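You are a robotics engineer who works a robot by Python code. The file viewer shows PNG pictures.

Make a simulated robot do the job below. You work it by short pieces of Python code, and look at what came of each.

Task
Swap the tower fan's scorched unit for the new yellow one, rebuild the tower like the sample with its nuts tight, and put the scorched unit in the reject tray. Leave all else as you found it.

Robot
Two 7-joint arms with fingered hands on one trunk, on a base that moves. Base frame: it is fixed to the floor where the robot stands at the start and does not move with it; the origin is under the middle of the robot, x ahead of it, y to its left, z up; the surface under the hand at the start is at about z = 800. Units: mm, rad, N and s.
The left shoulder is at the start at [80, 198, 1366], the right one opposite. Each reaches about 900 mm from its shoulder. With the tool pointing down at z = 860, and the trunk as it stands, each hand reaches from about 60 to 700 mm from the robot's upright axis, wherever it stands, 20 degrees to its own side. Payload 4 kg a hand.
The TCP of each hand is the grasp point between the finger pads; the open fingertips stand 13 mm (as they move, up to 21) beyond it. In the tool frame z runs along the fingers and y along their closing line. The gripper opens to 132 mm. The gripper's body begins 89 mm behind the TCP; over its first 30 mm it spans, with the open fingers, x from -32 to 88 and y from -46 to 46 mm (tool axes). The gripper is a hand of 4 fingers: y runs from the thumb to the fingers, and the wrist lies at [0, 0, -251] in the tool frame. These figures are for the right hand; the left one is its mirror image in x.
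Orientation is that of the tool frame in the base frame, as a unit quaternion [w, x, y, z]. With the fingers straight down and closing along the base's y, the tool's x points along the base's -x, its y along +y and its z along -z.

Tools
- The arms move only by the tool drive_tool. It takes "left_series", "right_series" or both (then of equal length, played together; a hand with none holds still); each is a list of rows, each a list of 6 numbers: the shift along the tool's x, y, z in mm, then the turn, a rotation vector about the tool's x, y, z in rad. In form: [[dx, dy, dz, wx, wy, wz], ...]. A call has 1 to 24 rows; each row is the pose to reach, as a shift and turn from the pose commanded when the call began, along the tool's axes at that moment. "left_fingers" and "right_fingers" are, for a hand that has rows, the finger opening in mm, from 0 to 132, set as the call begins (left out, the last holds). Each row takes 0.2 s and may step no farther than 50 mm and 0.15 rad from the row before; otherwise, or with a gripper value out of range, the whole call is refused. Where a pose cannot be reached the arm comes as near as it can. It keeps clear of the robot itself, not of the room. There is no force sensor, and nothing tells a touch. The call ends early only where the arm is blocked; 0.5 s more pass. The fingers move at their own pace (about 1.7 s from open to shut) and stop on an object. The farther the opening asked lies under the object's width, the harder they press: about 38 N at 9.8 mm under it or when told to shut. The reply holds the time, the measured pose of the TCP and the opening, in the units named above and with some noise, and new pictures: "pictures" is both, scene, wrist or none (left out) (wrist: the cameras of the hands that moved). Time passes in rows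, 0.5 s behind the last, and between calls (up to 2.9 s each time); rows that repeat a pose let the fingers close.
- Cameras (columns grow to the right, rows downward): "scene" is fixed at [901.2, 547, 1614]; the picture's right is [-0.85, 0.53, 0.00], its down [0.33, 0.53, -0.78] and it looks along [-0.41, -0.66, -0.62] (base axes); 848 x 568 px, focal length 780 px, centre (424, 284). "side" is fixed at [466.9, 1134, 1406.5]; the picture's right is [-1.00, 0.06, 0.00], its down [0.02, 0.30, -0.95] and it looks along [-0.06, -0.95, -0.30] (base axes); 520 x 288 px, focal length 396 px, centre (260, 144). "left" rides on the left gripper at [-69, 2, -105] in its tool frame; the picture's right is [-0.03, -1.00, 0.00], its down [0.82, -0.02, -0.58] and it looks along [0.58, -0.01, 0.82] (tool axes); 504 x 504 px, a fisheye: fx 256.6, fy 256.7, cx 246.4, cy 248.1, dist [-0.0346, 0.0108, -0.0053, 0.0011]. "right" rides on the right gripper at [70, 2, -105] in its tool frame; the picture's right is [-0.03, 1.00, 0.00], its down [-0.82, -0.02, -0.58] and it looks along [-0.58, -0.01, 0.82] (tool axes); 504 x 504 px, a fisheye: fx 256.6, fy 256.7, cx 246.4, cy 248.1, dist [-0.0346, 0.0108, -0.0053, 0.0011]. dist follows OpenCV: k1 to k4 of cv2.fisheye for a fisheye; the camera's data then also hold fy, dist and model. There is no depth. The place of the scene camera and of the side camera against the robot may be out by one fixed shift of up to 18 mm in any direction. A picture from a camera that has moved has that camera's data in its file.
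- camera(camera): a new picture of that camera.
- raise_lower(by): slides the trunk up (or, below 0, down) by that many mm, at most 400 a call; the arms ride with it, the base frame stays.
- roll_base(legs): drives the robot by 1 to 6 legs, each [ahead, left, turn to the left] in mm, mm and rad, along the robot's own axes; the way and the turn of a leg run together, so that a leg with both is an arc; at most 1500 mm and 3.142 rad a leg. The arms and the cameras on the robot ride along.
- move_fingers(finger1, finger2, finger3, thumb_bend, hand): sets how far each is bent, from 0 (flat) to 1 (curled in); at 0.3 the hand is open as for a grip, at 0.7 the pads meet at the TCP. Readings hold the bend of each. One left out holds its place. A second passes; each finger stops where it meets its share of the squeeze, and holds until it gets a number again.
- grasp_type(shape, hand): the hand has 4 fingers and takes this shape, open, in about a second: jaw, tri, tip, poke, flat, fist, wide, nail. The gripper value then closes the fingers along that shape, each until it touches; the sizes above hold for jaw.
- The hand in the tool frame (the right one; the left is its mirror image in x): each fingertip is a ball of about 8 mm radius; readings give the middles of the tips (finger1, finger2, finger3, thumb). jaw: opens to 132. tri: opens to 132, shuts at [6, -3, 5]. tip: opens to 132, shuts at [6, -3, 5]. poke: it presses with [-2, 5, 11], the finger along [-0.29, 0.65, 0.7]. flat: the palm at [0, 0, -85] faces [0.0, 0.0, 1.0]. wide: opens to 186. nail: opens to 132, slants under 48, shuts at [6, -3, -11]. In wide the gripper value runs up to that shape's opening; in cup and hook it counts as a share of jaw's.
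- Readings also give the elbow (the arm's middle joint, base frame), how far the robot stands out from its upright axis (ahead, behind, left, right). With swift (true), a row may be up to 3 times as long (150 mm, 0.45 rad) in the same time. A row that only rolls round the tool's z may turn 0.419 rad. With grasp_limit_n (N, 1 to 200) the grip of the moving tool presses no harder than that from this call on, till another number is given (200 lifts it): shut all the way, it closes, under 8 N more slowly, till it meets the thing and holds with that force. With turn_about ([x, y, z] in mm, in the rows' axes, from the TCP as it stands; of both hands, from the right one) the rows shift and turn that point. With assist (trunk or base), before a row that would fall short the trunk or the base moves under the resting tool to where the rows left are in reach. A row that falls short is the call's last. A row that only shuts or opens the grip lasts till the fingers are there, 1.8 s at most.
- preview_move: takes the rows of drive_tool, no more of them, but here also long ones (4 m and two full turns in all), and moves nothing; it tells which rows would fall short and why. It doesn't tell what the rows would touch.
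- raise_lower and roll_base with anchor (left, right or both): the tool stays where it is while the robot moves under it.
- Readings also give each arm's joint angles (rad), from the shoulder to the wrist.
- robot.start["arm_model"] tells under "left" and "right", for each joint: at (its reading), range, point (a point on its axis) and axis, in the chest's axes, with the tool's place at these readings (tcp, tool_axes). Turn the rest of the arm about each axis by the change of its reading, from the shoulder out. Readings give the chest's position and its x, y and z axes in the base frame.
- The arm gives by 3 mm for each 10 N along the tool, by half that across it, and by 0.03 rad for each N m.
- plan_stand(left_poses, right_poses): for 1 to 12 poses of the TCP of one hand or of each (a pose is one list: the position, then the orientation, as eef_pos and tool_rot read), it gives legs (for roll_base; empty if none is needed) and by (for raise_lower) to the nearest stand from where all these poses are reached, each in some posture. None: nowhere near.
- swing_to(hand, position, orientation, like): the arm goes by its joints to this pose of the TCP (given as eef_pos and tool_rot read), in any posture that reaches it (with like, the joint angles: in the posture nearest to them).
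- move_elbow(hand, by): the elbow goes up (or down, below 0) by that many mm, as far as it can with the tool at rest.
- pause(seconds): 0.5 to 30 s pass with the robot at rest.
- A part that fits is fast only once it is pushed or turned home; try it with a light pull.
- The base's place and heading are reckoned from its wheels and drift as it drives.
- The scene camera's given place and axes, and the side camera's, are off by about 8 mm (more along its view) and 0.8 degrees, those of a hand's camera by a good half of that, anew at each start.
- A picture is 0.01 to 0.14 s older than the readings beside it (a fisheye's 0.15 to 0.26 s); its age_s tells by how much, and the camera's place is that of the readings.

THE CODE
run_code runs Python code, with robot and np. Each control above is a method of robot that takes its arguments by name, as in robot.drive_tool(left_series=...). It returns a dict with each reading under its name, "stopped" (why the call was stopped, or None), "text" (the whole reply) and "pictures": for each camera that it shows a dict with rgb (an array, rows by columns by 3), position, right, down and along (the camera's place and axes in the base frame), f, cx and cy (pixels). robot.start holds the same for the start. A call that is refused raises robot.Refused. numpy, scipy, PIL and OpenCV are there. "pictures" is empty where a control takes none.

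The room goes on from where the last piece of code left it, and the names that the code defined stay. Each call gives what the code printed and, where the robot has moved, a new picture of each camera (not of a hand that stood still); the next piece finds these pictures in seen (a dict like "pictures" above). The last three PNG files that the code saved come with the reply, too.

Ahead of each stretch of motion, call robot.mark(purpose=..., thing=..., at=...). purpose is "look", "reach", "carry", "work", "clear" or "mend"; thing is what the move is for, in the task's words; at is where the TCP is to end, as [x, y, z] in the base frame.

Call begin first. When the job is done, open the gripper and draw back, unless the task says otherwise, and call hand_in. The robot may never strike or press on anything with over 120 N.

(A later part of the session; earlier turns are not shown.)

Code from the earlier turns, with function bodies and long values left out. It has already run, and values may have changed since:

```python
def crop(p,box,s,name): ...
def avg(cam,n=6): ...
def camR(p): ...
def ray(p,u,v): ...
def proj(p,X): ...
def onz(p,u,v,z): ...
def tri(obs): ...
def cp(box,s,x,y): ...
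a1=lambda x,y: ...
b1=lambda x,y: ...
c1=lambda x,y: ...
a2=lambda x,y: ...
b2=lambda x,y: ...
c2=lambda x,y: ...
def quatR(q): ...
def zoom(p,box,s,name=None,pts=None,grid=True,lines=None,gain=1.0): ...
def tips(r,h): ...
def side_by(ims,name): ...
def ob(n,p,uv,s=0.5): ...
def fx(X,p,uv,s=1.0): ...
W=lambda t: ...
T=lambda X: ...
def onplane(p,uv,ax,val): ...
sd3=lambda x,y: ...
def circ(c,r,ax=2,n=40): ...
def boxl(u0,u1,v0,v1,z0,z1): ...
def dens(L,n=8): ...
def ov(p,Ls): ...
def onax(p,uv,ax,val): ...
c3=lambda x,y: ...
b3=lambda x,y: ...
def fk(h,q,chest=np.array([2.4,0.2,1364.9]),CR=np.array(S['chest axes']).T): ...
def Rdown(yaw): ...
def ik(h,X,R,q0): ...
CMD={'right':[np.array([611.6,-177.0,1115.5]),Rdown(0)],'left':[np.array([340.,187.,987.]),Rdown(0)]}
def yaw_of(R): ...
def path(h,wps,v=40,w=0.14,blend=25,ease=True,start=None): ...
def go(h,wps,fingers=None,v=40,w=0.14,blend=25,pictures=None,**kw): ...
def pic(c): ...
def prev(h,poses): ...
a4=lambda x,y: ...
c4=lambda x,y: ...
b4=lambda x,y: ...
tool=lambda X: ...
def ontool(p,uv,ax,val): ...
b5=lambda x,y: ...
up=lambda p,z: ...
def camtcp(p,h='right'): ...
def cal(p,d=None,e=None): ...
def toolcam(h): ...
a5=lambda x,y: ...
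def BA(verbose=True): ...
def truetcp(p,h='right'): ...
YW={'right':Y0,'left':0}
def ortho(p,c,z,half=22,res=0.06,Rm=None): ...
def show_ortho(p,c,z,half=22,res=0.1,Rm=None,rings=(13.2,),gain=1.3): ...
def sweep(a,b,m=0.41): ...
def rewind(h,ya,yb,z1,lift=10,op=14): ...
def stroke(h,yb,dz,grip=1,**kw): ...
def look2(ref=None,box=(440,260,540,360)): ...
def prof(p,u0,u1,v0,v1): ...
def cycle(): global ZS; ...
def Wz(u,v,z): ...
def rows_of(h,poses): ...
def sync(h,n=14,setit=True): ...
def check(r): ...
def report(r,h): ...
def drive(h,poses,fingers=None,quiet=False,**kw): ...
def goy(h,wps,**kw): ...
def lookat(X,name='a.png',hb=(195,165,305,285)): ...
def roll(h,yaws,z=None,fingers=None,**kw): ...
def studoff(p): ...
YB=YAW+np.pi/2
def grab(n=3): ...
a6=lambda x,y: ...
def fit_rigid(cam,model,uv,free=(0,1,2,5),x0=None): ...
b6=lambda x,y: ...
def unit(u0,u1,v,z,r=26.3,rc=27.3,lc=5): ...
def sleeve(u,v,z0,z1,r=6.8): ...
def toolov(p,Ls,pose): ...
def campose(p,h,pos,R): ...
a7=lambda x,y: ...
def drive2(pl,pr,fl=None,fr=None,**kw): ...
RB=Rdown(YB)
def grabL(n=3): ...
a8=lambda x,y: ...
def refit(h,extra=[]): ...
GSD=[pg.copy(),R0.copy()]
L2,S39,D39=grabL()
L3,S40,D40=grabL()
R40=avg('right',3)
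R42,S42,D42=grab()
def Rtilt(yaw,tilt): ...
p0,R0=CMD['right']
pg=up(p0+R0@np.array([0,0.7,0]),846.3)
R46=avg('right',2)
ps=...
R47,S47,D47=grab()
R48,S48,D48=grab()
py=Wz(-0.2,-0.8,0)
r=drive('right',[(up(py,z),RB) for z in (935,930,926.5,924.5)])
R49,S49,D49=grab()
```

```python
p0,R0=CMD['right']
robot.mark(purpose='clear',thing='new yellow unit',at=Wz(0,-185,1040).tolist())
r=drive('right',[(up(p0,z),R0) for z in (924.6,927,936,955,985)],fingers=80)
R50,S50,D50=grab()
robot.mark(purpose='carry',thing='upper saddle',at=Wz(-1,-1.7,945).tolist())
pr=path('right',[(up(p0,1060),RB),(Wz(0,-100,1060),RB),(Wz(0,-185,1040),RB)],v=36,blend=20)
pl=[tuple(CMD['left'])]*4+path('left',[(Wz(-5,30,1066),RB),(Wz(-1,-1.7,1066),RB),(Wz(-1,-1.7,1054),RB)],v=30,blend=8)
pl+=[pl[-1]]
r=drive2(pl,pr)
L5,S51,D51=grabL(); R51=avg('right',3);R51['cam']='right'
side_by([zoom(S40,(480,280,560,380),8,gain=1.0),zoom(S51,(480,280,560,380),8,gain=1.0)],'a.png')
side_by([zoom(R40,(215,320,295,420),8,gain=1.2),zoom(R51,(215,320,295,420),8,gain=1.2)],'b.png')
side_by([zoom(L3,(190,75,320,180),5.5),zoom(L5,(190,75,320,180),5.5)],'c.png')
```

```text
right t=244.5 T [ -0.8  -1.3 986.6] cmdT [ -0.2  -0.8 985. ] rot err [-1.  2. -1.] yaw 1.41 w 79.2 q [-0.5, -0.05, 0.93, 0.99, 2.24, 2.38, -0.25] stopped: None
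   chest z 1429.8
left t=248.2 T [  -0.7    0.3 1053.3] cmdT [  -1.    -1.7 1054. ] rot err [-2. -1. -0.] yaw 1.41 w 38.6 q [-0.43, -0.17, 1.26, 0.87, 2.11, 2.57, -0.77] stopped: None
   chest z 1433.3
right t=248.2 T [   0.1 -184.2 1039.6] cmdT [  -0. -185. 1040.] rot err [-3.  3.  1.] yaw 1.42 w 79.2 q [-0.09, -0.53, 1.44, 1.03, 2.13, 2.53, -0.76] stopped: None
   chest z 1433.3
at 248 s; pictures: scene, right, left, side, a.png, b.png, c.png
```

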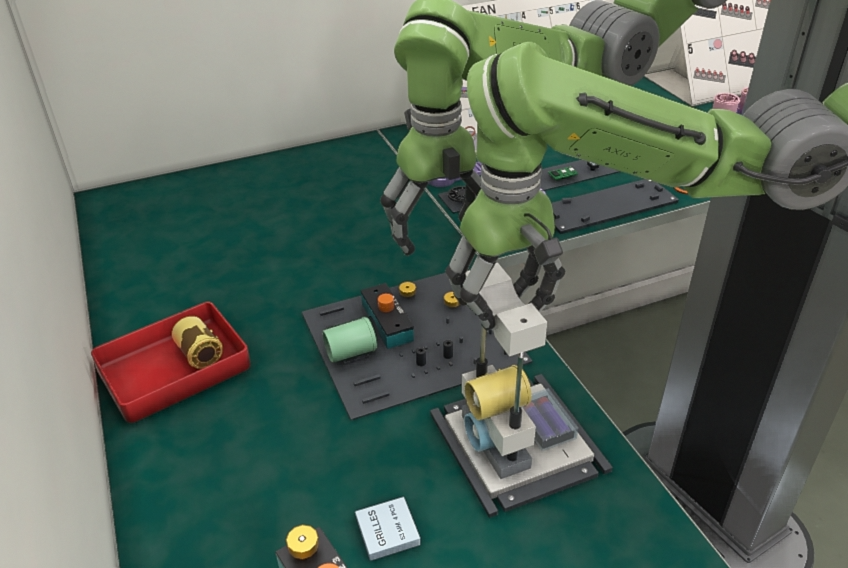

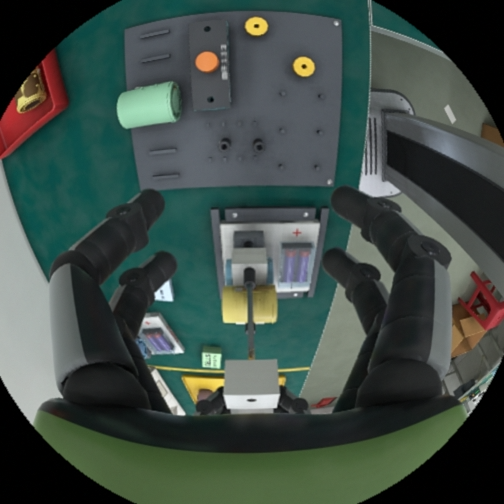

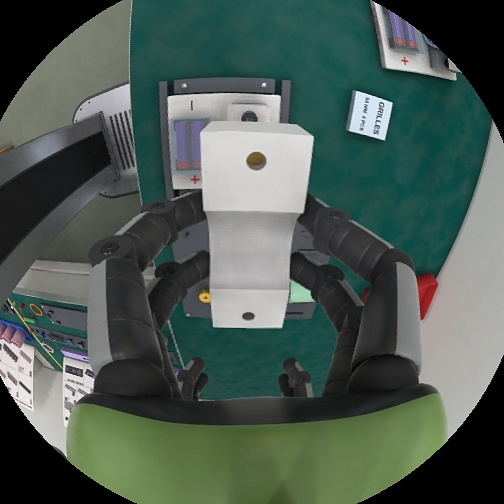

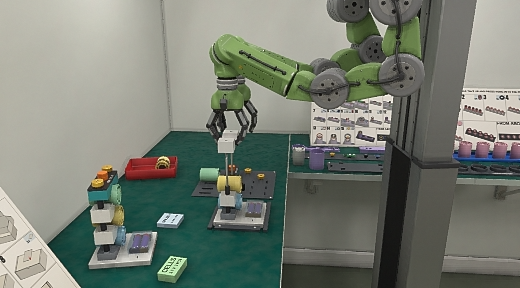

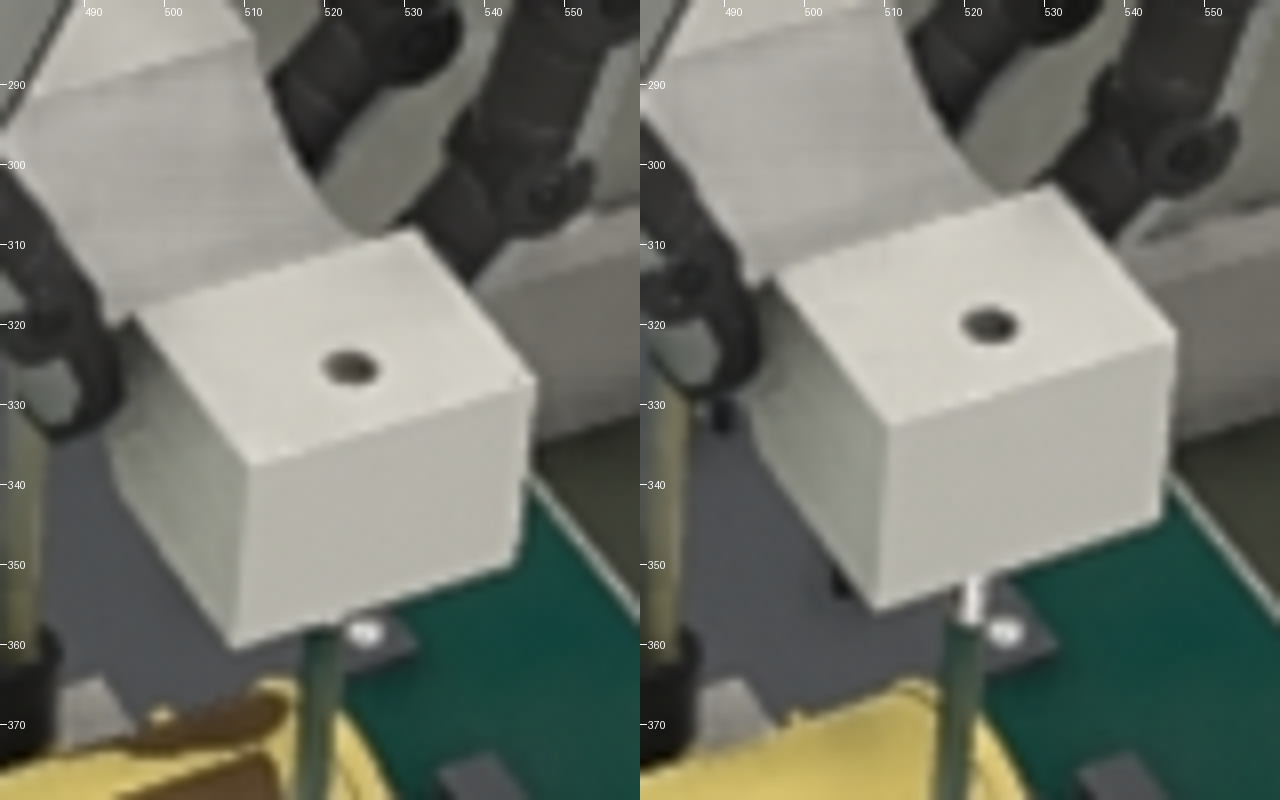

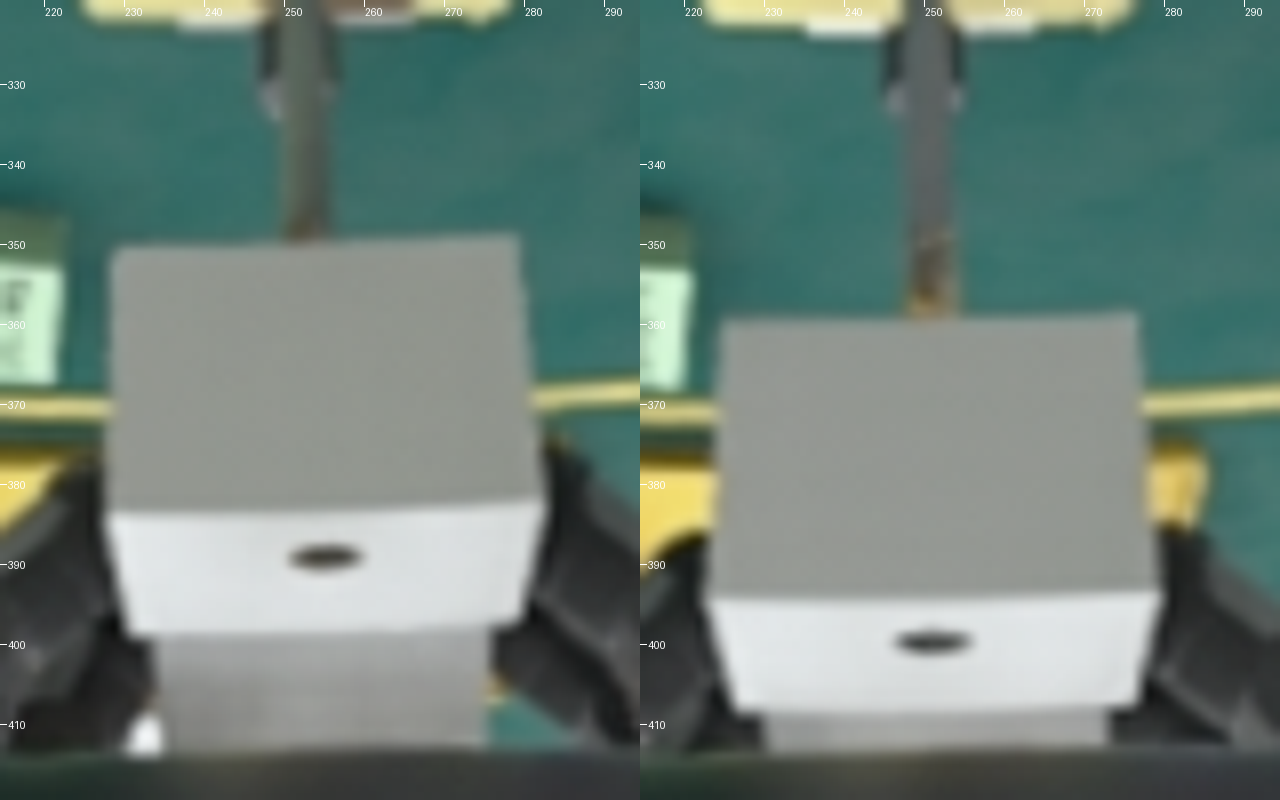

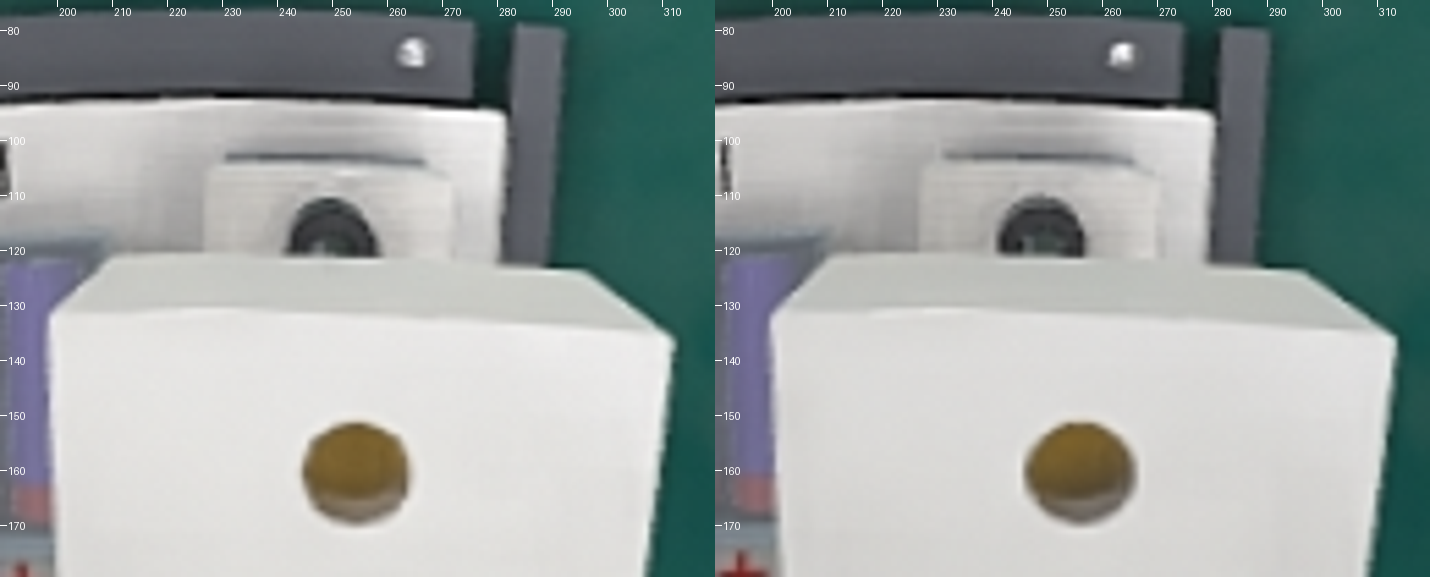

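```python
import inspect
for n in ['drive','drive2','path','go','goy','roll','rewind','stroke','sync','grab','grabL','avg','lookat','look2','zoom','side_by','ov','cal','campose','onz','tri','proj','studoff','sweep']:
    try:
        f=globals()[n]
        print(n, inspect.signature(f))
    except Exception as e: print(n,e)
print(CMD['left'][0], T(CMD['left'][0]), T(CMD['right'][0]), YW, YB)
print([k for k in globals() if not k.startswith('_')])
```

```text
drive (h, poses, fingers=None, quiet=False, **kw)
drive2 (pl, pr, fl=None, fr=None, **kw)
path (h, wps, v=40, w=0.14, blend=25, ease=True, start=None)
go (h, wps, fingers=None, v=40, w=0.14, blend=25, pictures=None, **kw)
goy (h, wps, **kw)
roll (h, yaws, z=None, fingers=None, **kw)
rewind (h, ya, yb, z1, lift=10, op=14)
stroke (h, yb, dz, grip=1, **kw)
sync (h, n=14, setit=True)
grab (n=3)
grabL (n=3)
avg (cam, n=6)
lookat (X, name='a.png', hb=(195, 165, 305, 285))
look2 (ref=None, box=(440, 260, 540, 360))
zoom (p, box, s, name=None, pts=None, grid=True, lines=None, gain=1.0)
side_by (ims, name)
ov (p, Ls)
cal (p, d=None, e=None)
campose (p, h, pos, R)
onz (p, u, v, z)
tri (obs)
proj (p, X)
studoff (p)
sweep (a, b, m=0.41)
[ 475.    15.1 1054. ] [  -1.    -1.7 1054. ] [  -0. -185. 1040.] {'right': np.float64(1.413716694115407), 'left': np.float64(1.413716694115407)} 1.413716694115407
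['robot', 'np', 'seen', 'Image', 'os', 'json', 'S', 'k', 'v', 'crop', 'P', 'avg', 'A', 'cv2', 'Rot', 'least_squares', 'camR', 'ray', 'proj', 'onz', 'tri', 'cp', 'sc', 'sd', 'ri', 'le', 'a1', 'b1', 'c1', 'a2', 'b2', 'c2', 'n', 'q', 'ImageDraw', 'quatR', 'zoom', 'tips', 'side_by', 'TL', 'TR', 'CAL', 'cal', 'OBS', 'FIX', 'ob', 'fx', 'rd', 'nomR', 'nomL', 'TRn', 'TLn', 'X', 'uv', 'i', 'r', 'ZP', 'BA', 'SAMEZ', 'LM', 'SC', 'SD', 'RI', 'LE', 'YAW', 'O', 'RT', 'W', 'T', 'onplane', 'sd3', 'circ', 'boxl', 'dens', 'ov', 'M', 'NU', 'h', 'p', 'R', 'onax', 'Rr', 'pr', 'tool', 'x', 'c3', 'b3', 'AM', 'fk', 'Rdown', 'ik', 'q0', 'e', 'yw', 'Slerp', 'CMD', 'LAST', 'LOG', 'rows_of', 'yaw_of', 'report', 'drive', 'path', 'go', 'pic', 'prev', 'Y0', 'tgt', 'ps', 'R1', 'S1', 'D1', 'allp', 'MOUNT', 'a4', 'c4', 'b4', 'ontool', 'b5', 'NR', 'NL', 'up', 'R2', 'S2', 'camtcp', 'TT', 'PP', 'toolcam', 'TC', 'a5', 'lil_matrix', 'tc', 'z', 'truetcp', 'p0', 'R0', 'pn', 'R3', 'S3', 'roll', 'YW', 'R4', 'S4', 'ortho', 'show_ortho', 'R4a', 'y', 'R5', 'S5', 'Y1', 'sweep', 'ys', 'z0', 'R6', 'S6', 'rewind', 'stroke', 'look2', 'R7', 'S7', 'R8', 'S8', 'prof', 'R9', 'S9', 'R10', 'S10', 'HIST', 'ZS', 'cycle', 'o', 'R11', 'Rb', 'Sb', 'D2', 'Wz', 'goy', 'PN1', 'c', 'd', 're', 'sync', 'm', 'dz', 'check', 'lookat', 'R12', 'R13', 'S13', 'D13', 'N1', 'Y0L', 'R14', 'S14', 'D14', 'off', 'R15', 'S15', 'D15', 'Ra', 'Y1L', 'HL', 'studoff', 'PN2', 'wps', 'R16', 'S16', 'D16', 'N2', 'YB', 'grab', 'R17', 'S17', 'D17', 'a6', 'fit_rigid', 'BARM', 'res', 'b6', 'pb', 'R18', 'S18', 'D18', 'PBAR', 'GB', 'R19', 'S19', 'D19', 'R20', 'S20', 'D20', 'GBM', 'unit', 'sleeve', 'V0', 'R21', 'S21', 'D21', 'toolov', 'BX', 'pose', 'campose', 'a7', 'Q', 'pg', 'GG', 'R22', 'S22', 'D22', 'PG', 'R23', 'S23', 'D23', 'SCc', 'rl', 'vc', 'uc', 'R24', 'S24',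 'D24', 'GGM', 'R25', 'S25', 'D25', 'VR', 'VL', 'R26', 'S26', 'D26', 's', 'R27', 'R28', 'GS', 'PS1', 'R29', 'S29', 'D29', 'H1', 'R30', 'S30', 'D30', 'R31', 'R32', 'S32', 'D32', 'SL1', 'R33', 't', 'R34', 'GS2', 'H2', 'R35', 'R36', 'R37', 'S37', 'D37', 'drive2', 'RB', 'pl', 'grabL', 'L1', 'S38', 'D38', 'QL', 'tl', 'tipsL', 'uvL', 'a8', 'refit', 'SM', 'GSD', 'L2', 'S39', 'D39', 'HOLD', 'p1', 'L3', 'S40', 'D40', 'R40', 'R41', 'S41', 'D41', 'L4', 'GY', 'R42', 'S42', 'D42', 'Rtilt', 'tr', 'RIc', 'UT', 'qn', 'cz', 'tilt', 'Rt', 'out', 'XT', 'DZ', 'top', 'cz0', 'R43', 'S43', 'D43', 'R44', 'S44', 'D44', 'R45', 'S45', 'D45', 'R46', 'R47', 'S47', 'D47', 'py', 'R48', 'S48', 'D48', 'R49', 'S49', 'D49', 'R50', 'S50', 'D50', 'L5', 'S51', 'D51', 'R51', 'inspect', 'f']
at 248 s; pictures: none, as the robot has not moved
```

```python
L6,S52,D52=grabL(4); R52=avg('right',4); R52['cam']='right'
c=proj(cal(S52),Wz(0,-2,1035)).astype(int); print(c)
bx=(c[0]-60,c[1]-45,c[0]+60,c[1]+45)
side_by([zoom(S40,bx,7,gain=1.3),zoom(S52,bx,7,gain=1.3)],'a.png')
side_by([zoom(L3,(150,120,350,340),4,gain=1.4),zoom(L6,(150,120,350,340),4,gain=1.4)],'b.png')
side_by([zoom(R40,(0,0,504,504),1.7,gain=1.4),zoom(R52,(0,0,504,504),1.7,gain=1.4)],'c.png')
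```

```text
[501 314]
at 248 s; pictures: a.png, b.png, c.png
```

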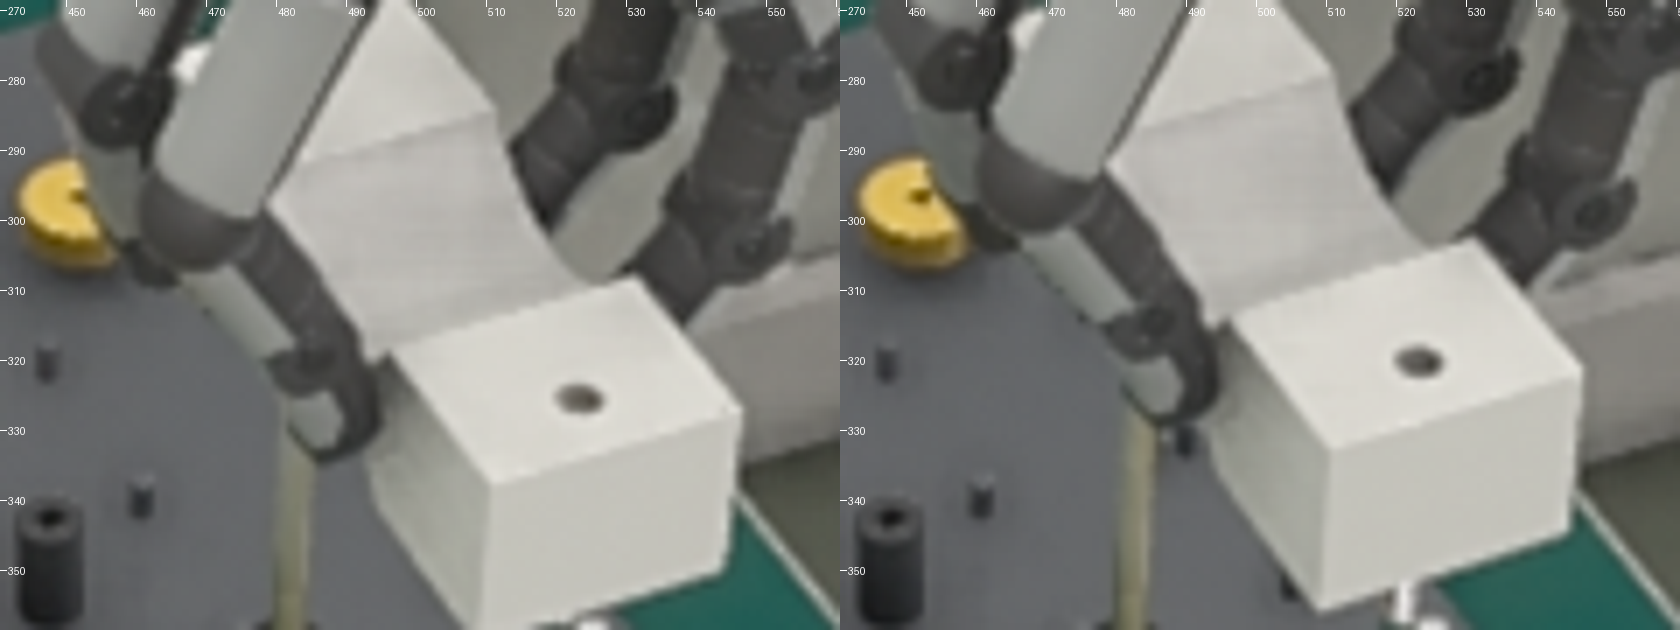

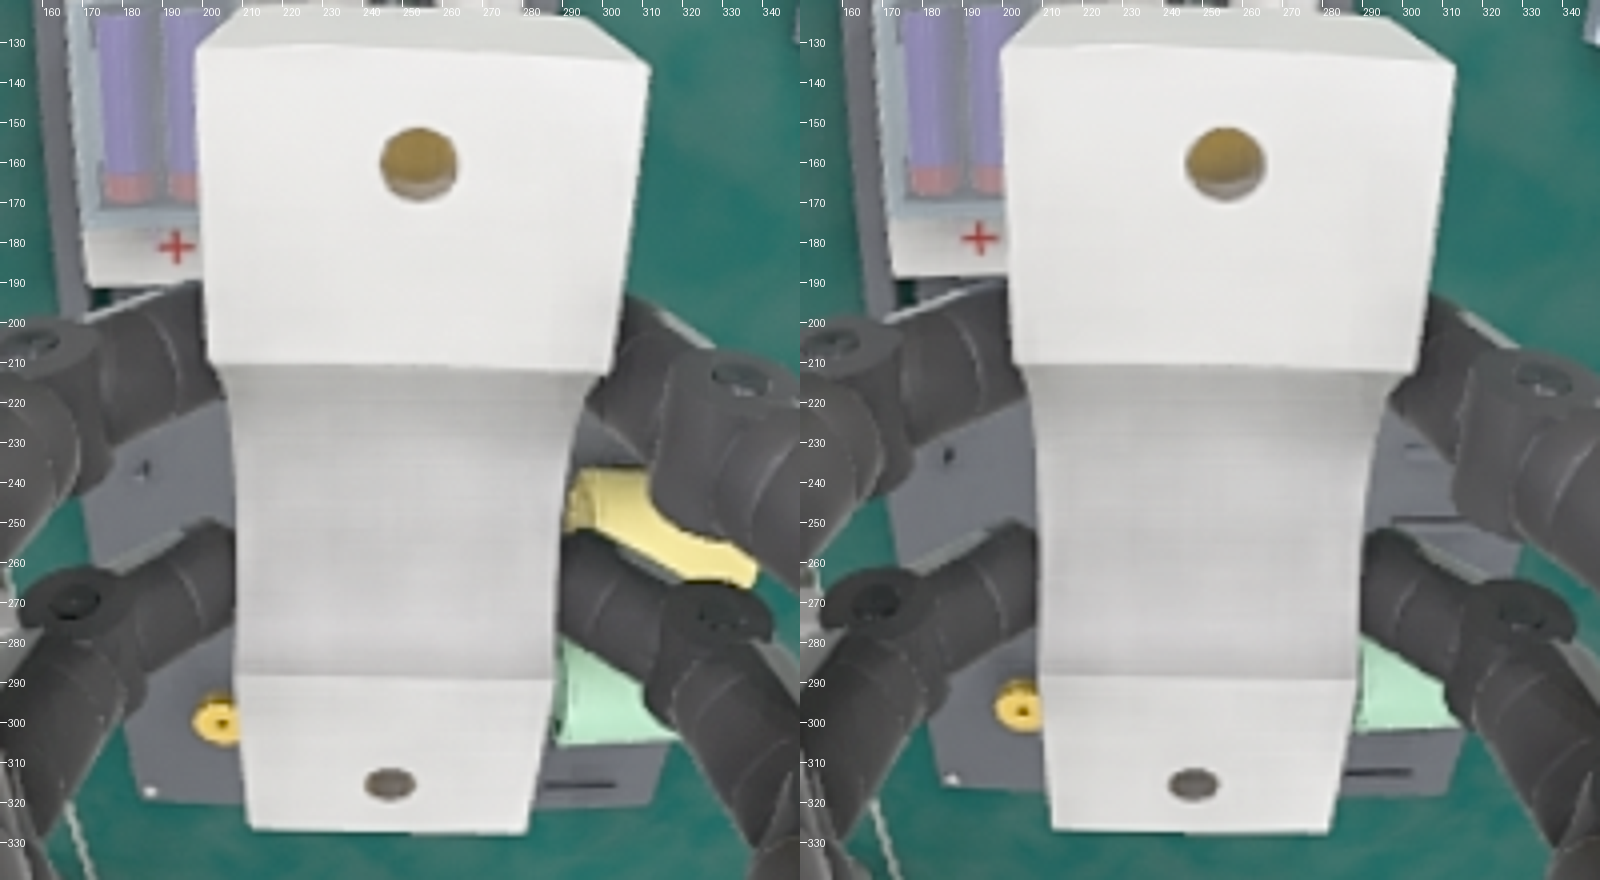

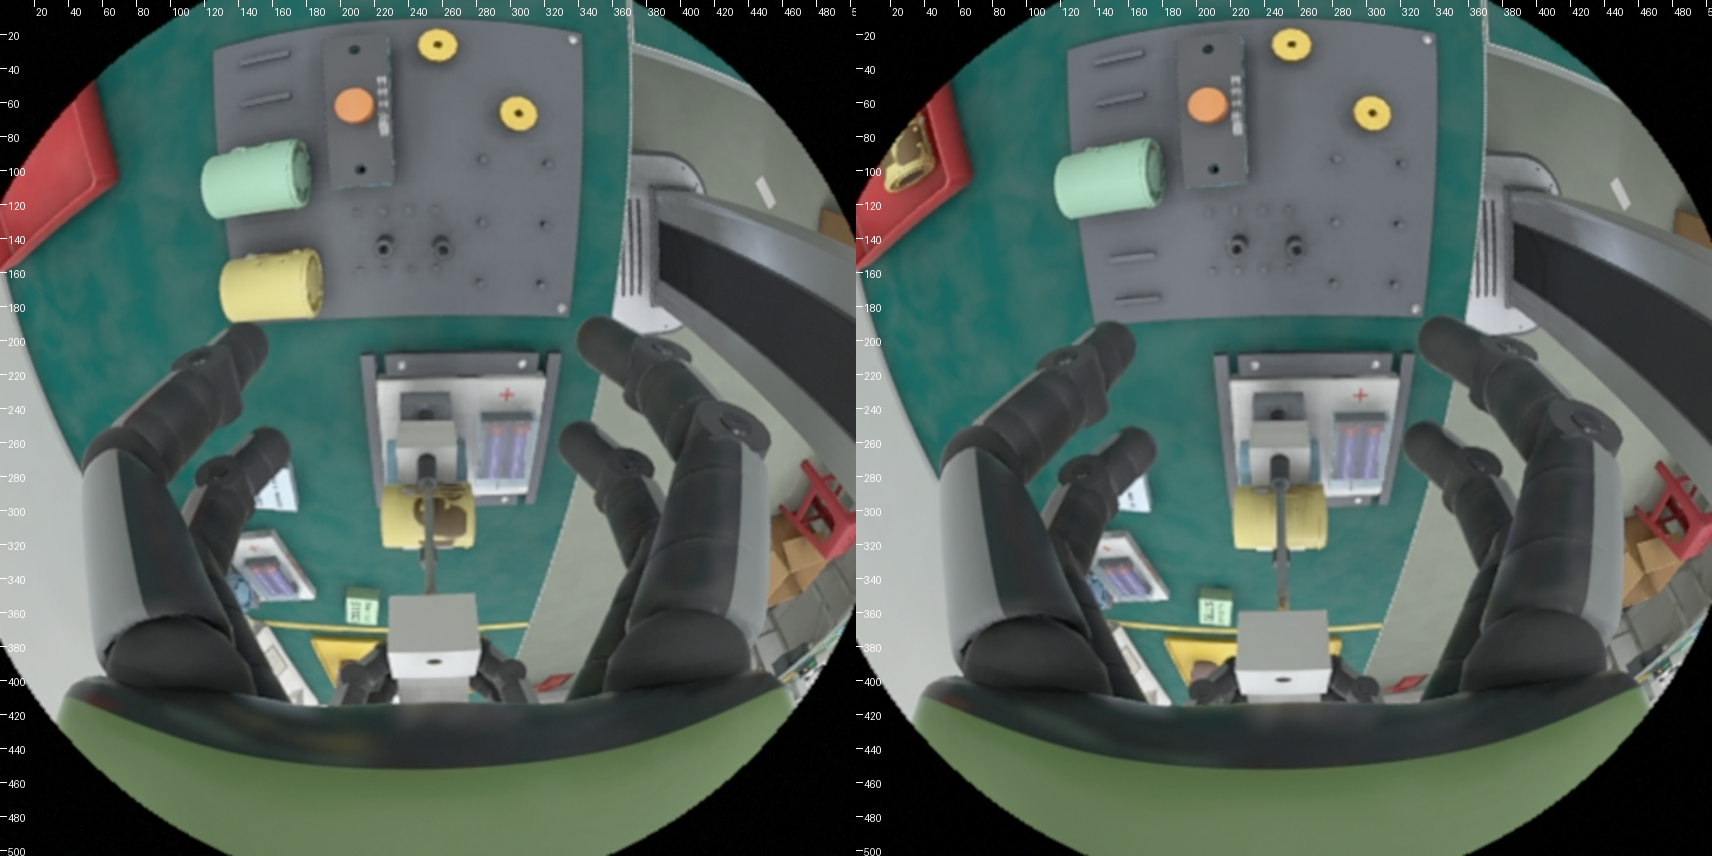

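```python
robot.mark(purpose='carry',thing='upper saddle',at=Wz(-1.7,-2.7,945).tolist())
r=drive('left',[(Wz(-1.7,-2.7,z),RB) for z in (1053,1051.5,1049,1046,1044)])
L7,S53,D53=grabL(4); R53=avg('right',4); R53['cam']='right'
side_by([zoom(S40,bx,7,gain=1.3),zoom(S53,bx,7,gain=1.3)],'a.png')
side_by([zoom(L3,(150,120,350,340),4,gain=1.4),zoom(L7,(150,120,350,340),4,gain=1.4)],'b.png')
side_by([zoom(R40,(200,310,310,420),7,gain=1.4),zoom(R53,(200,310,310,420),7,gain=1.4)],'c.png')
```

```text
left t=249.6 T [  -0.2   -1.7 1043.8] cmdT [  -1.7   -2.7 1044. ] rot err [-2. -1. -0.] yaw 1.41 w 38.6 q [-0.44, -0.17, 1.23, 0.89, 2.13, 2.54, -0.74] stopped: None
   chest z 1433.3
at 250 s; pictures: scene, left, side, a.png, b.png, c.png
```

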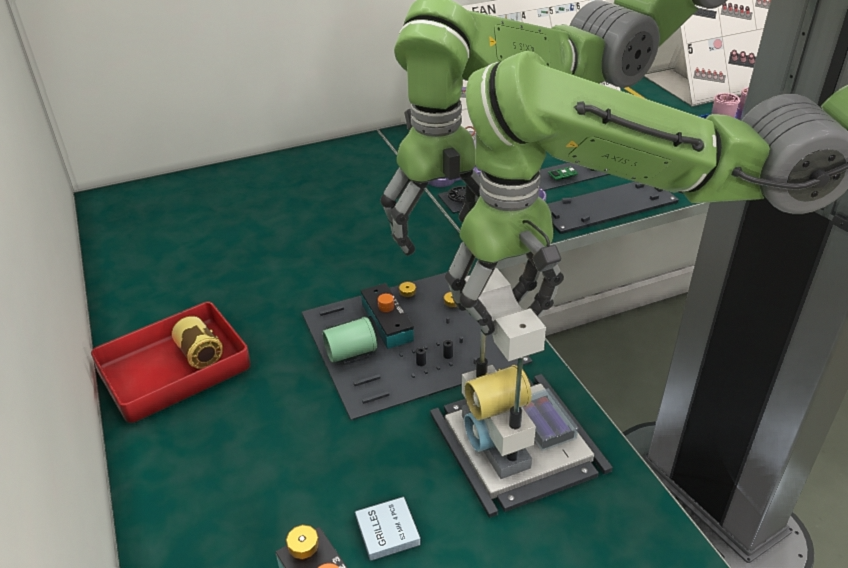

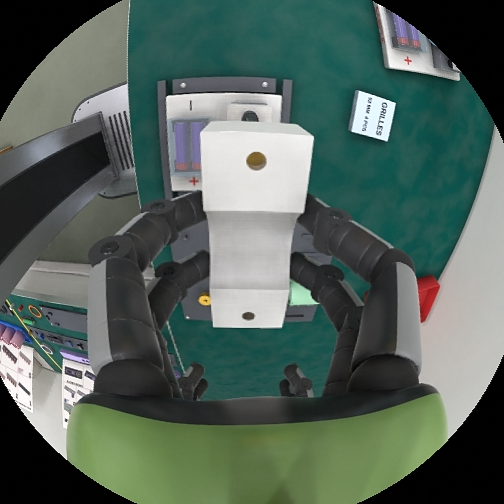

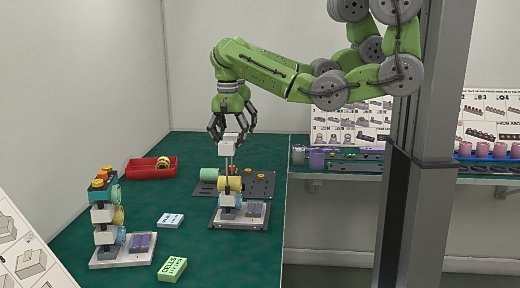

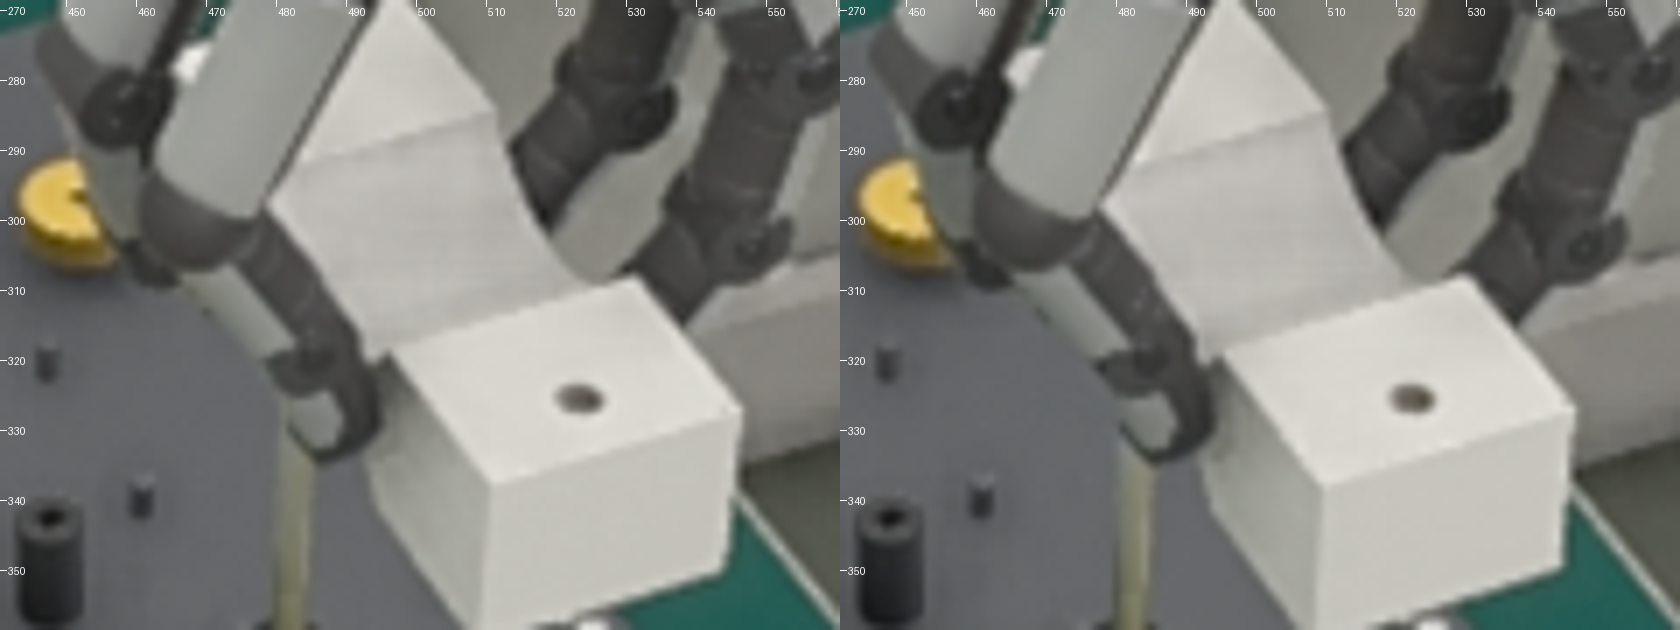

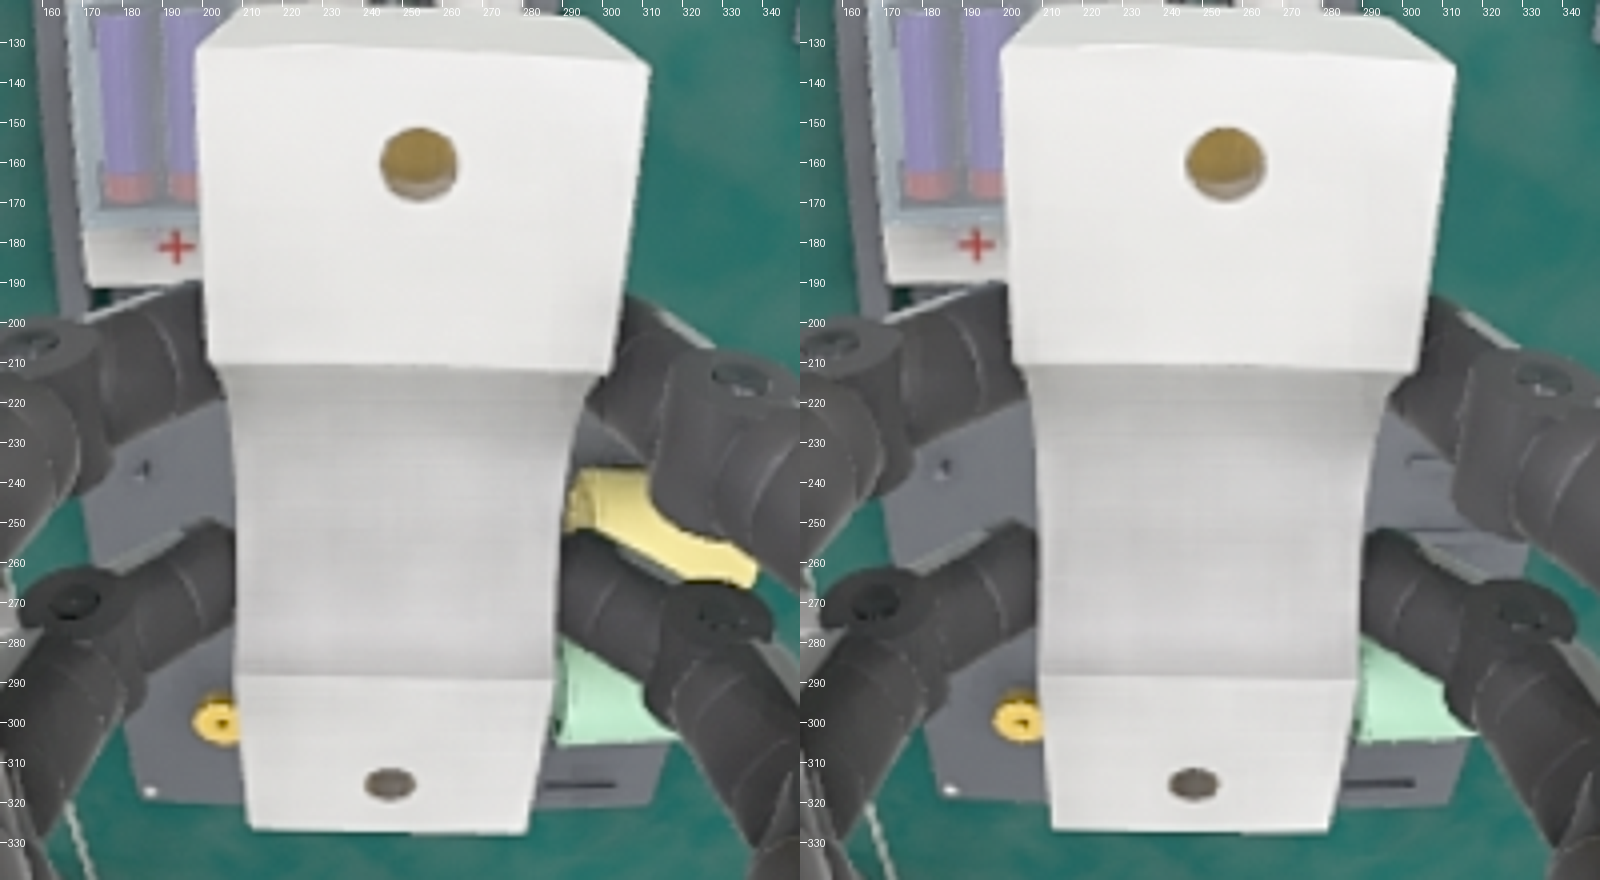

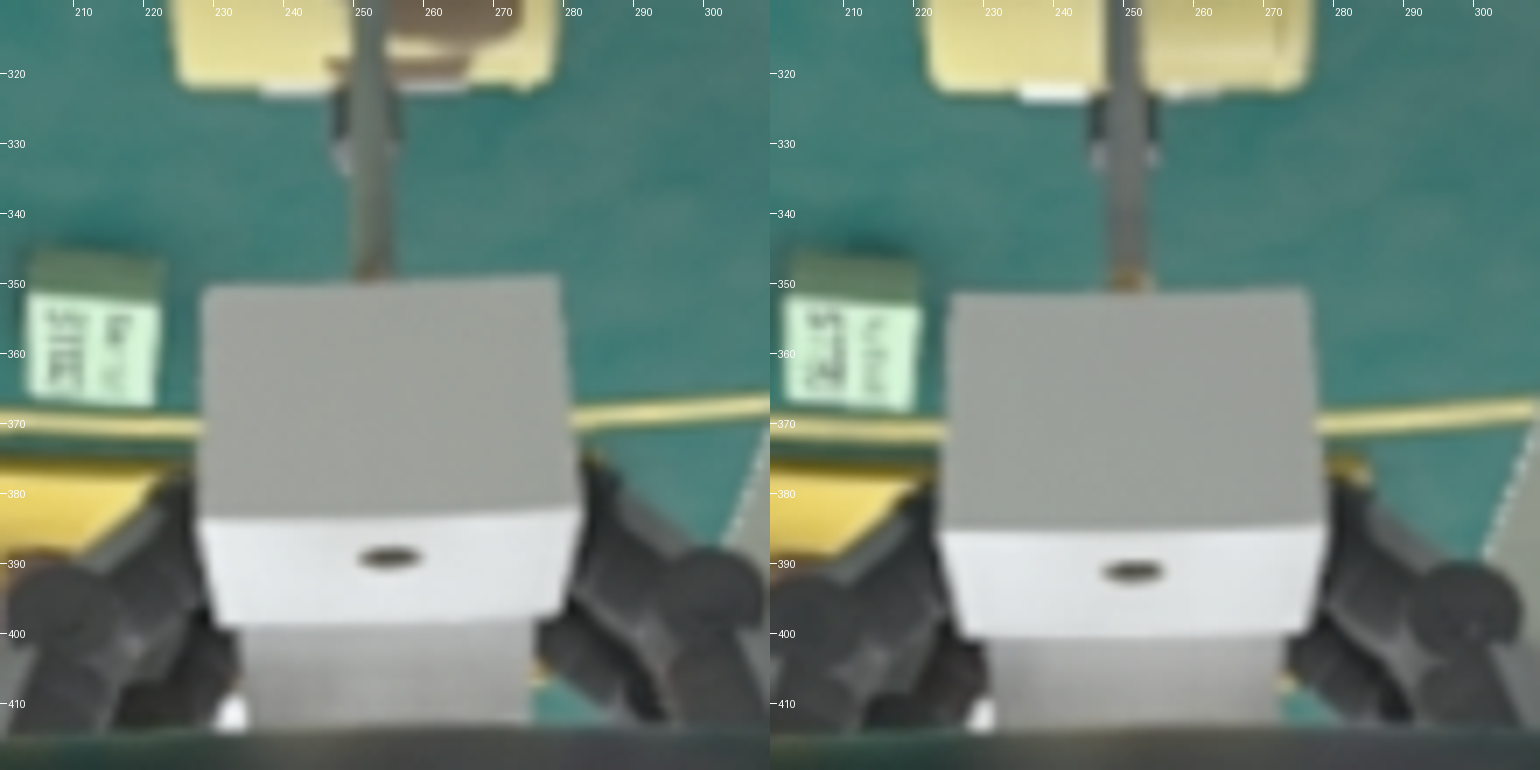

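```python
print(T(GSD))
zs=[1040,1032,1020,1005,990,975,962,953,948,945.5,944.6]
r=drive('left',[(Wz(-2.0,-2.7,z),RB) for z in zs])
L8,S54,D54=grabL(4); R54=avg('right',4); R54['cam']='right'
c=proj(cal(S54),Wz(0,-2,930)).astype(int); bx2=(c[0]-60,c[1]-50,c[0]+60,c[1]+60)
side_by([zoom(S39,bx2,7,gain=1.3),zoom(S54,bx2,7,gain=1.3)],'a.png')
side_by([zoom(L2,(150,120,350,340),4,gain=1.4),zoom(L8,(150,120,350,340),4,gain=1.4)],'b.png')
side_by([zoom(R54,(200,240,310,370),7,gain=1.4)],'c.png')
```

```text
Traceback (most recent call last):
  File "code87", line 1, in <module>
    print(T(GSD))
          ~^^^^^
  File "code7", line 6, in <lambda>
    T=lambda X:(np.asarray(X,float)-O)@RT
                ~~~~~~~~~~^^^^^^^^^
ValueError: setting an array element with a sequence. The requested array has an inhomogeneous shape after 2 dimensions. The detected shape was (2, 3) + inhomogeneous part.
at 250 s; pictures: none, as the robot has not moved
```

```python
print(T(GSD[0]))
zs=[1040,1032,1020,1005,990,975,962,953,948,945.5,944.6]
r=drive('left',[(Wz(-2.0,-2.7,z),RB) for z in zs])
L8,S54,D54=grabL(4); R54=avg('right',4); R54['cam']='right'
c=proj(cal(S54),Wz(0,-2,930)).astype(int); bx2=(c[0]-60,c[1]-50,c[0]+60,c[1]+60)
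side_by([zoom(S39,bx2,7,gain=1.3),zoom(S54,bx2,7,gain=1.3)],'a.png')
side_by([zoom(L2,(150,120,350,340),4,gain=1.4),zoom(L8,(150,120,350,340),4,gain=1.4)],'b.png')
side_by([zoom(R54,(200,240,310,370),7,gain=1.4)],'c.png')
```

```text
[ -1.   -1.7 945. ]
left t=252.3 T [ -2.5  -3.2 944.3] cmdT [ -2.   -2.7 944.6] rot err [-1.  2. -0.] yaw 1.41 w 7.9 q [-0.44, -0.11, 0.88, 0.99, 2.36, 2.21, -0.5] stopped: None
   chest z 1433.3
at 252 s; pictures: scene, left, side, a.png, b.png, c.png
```

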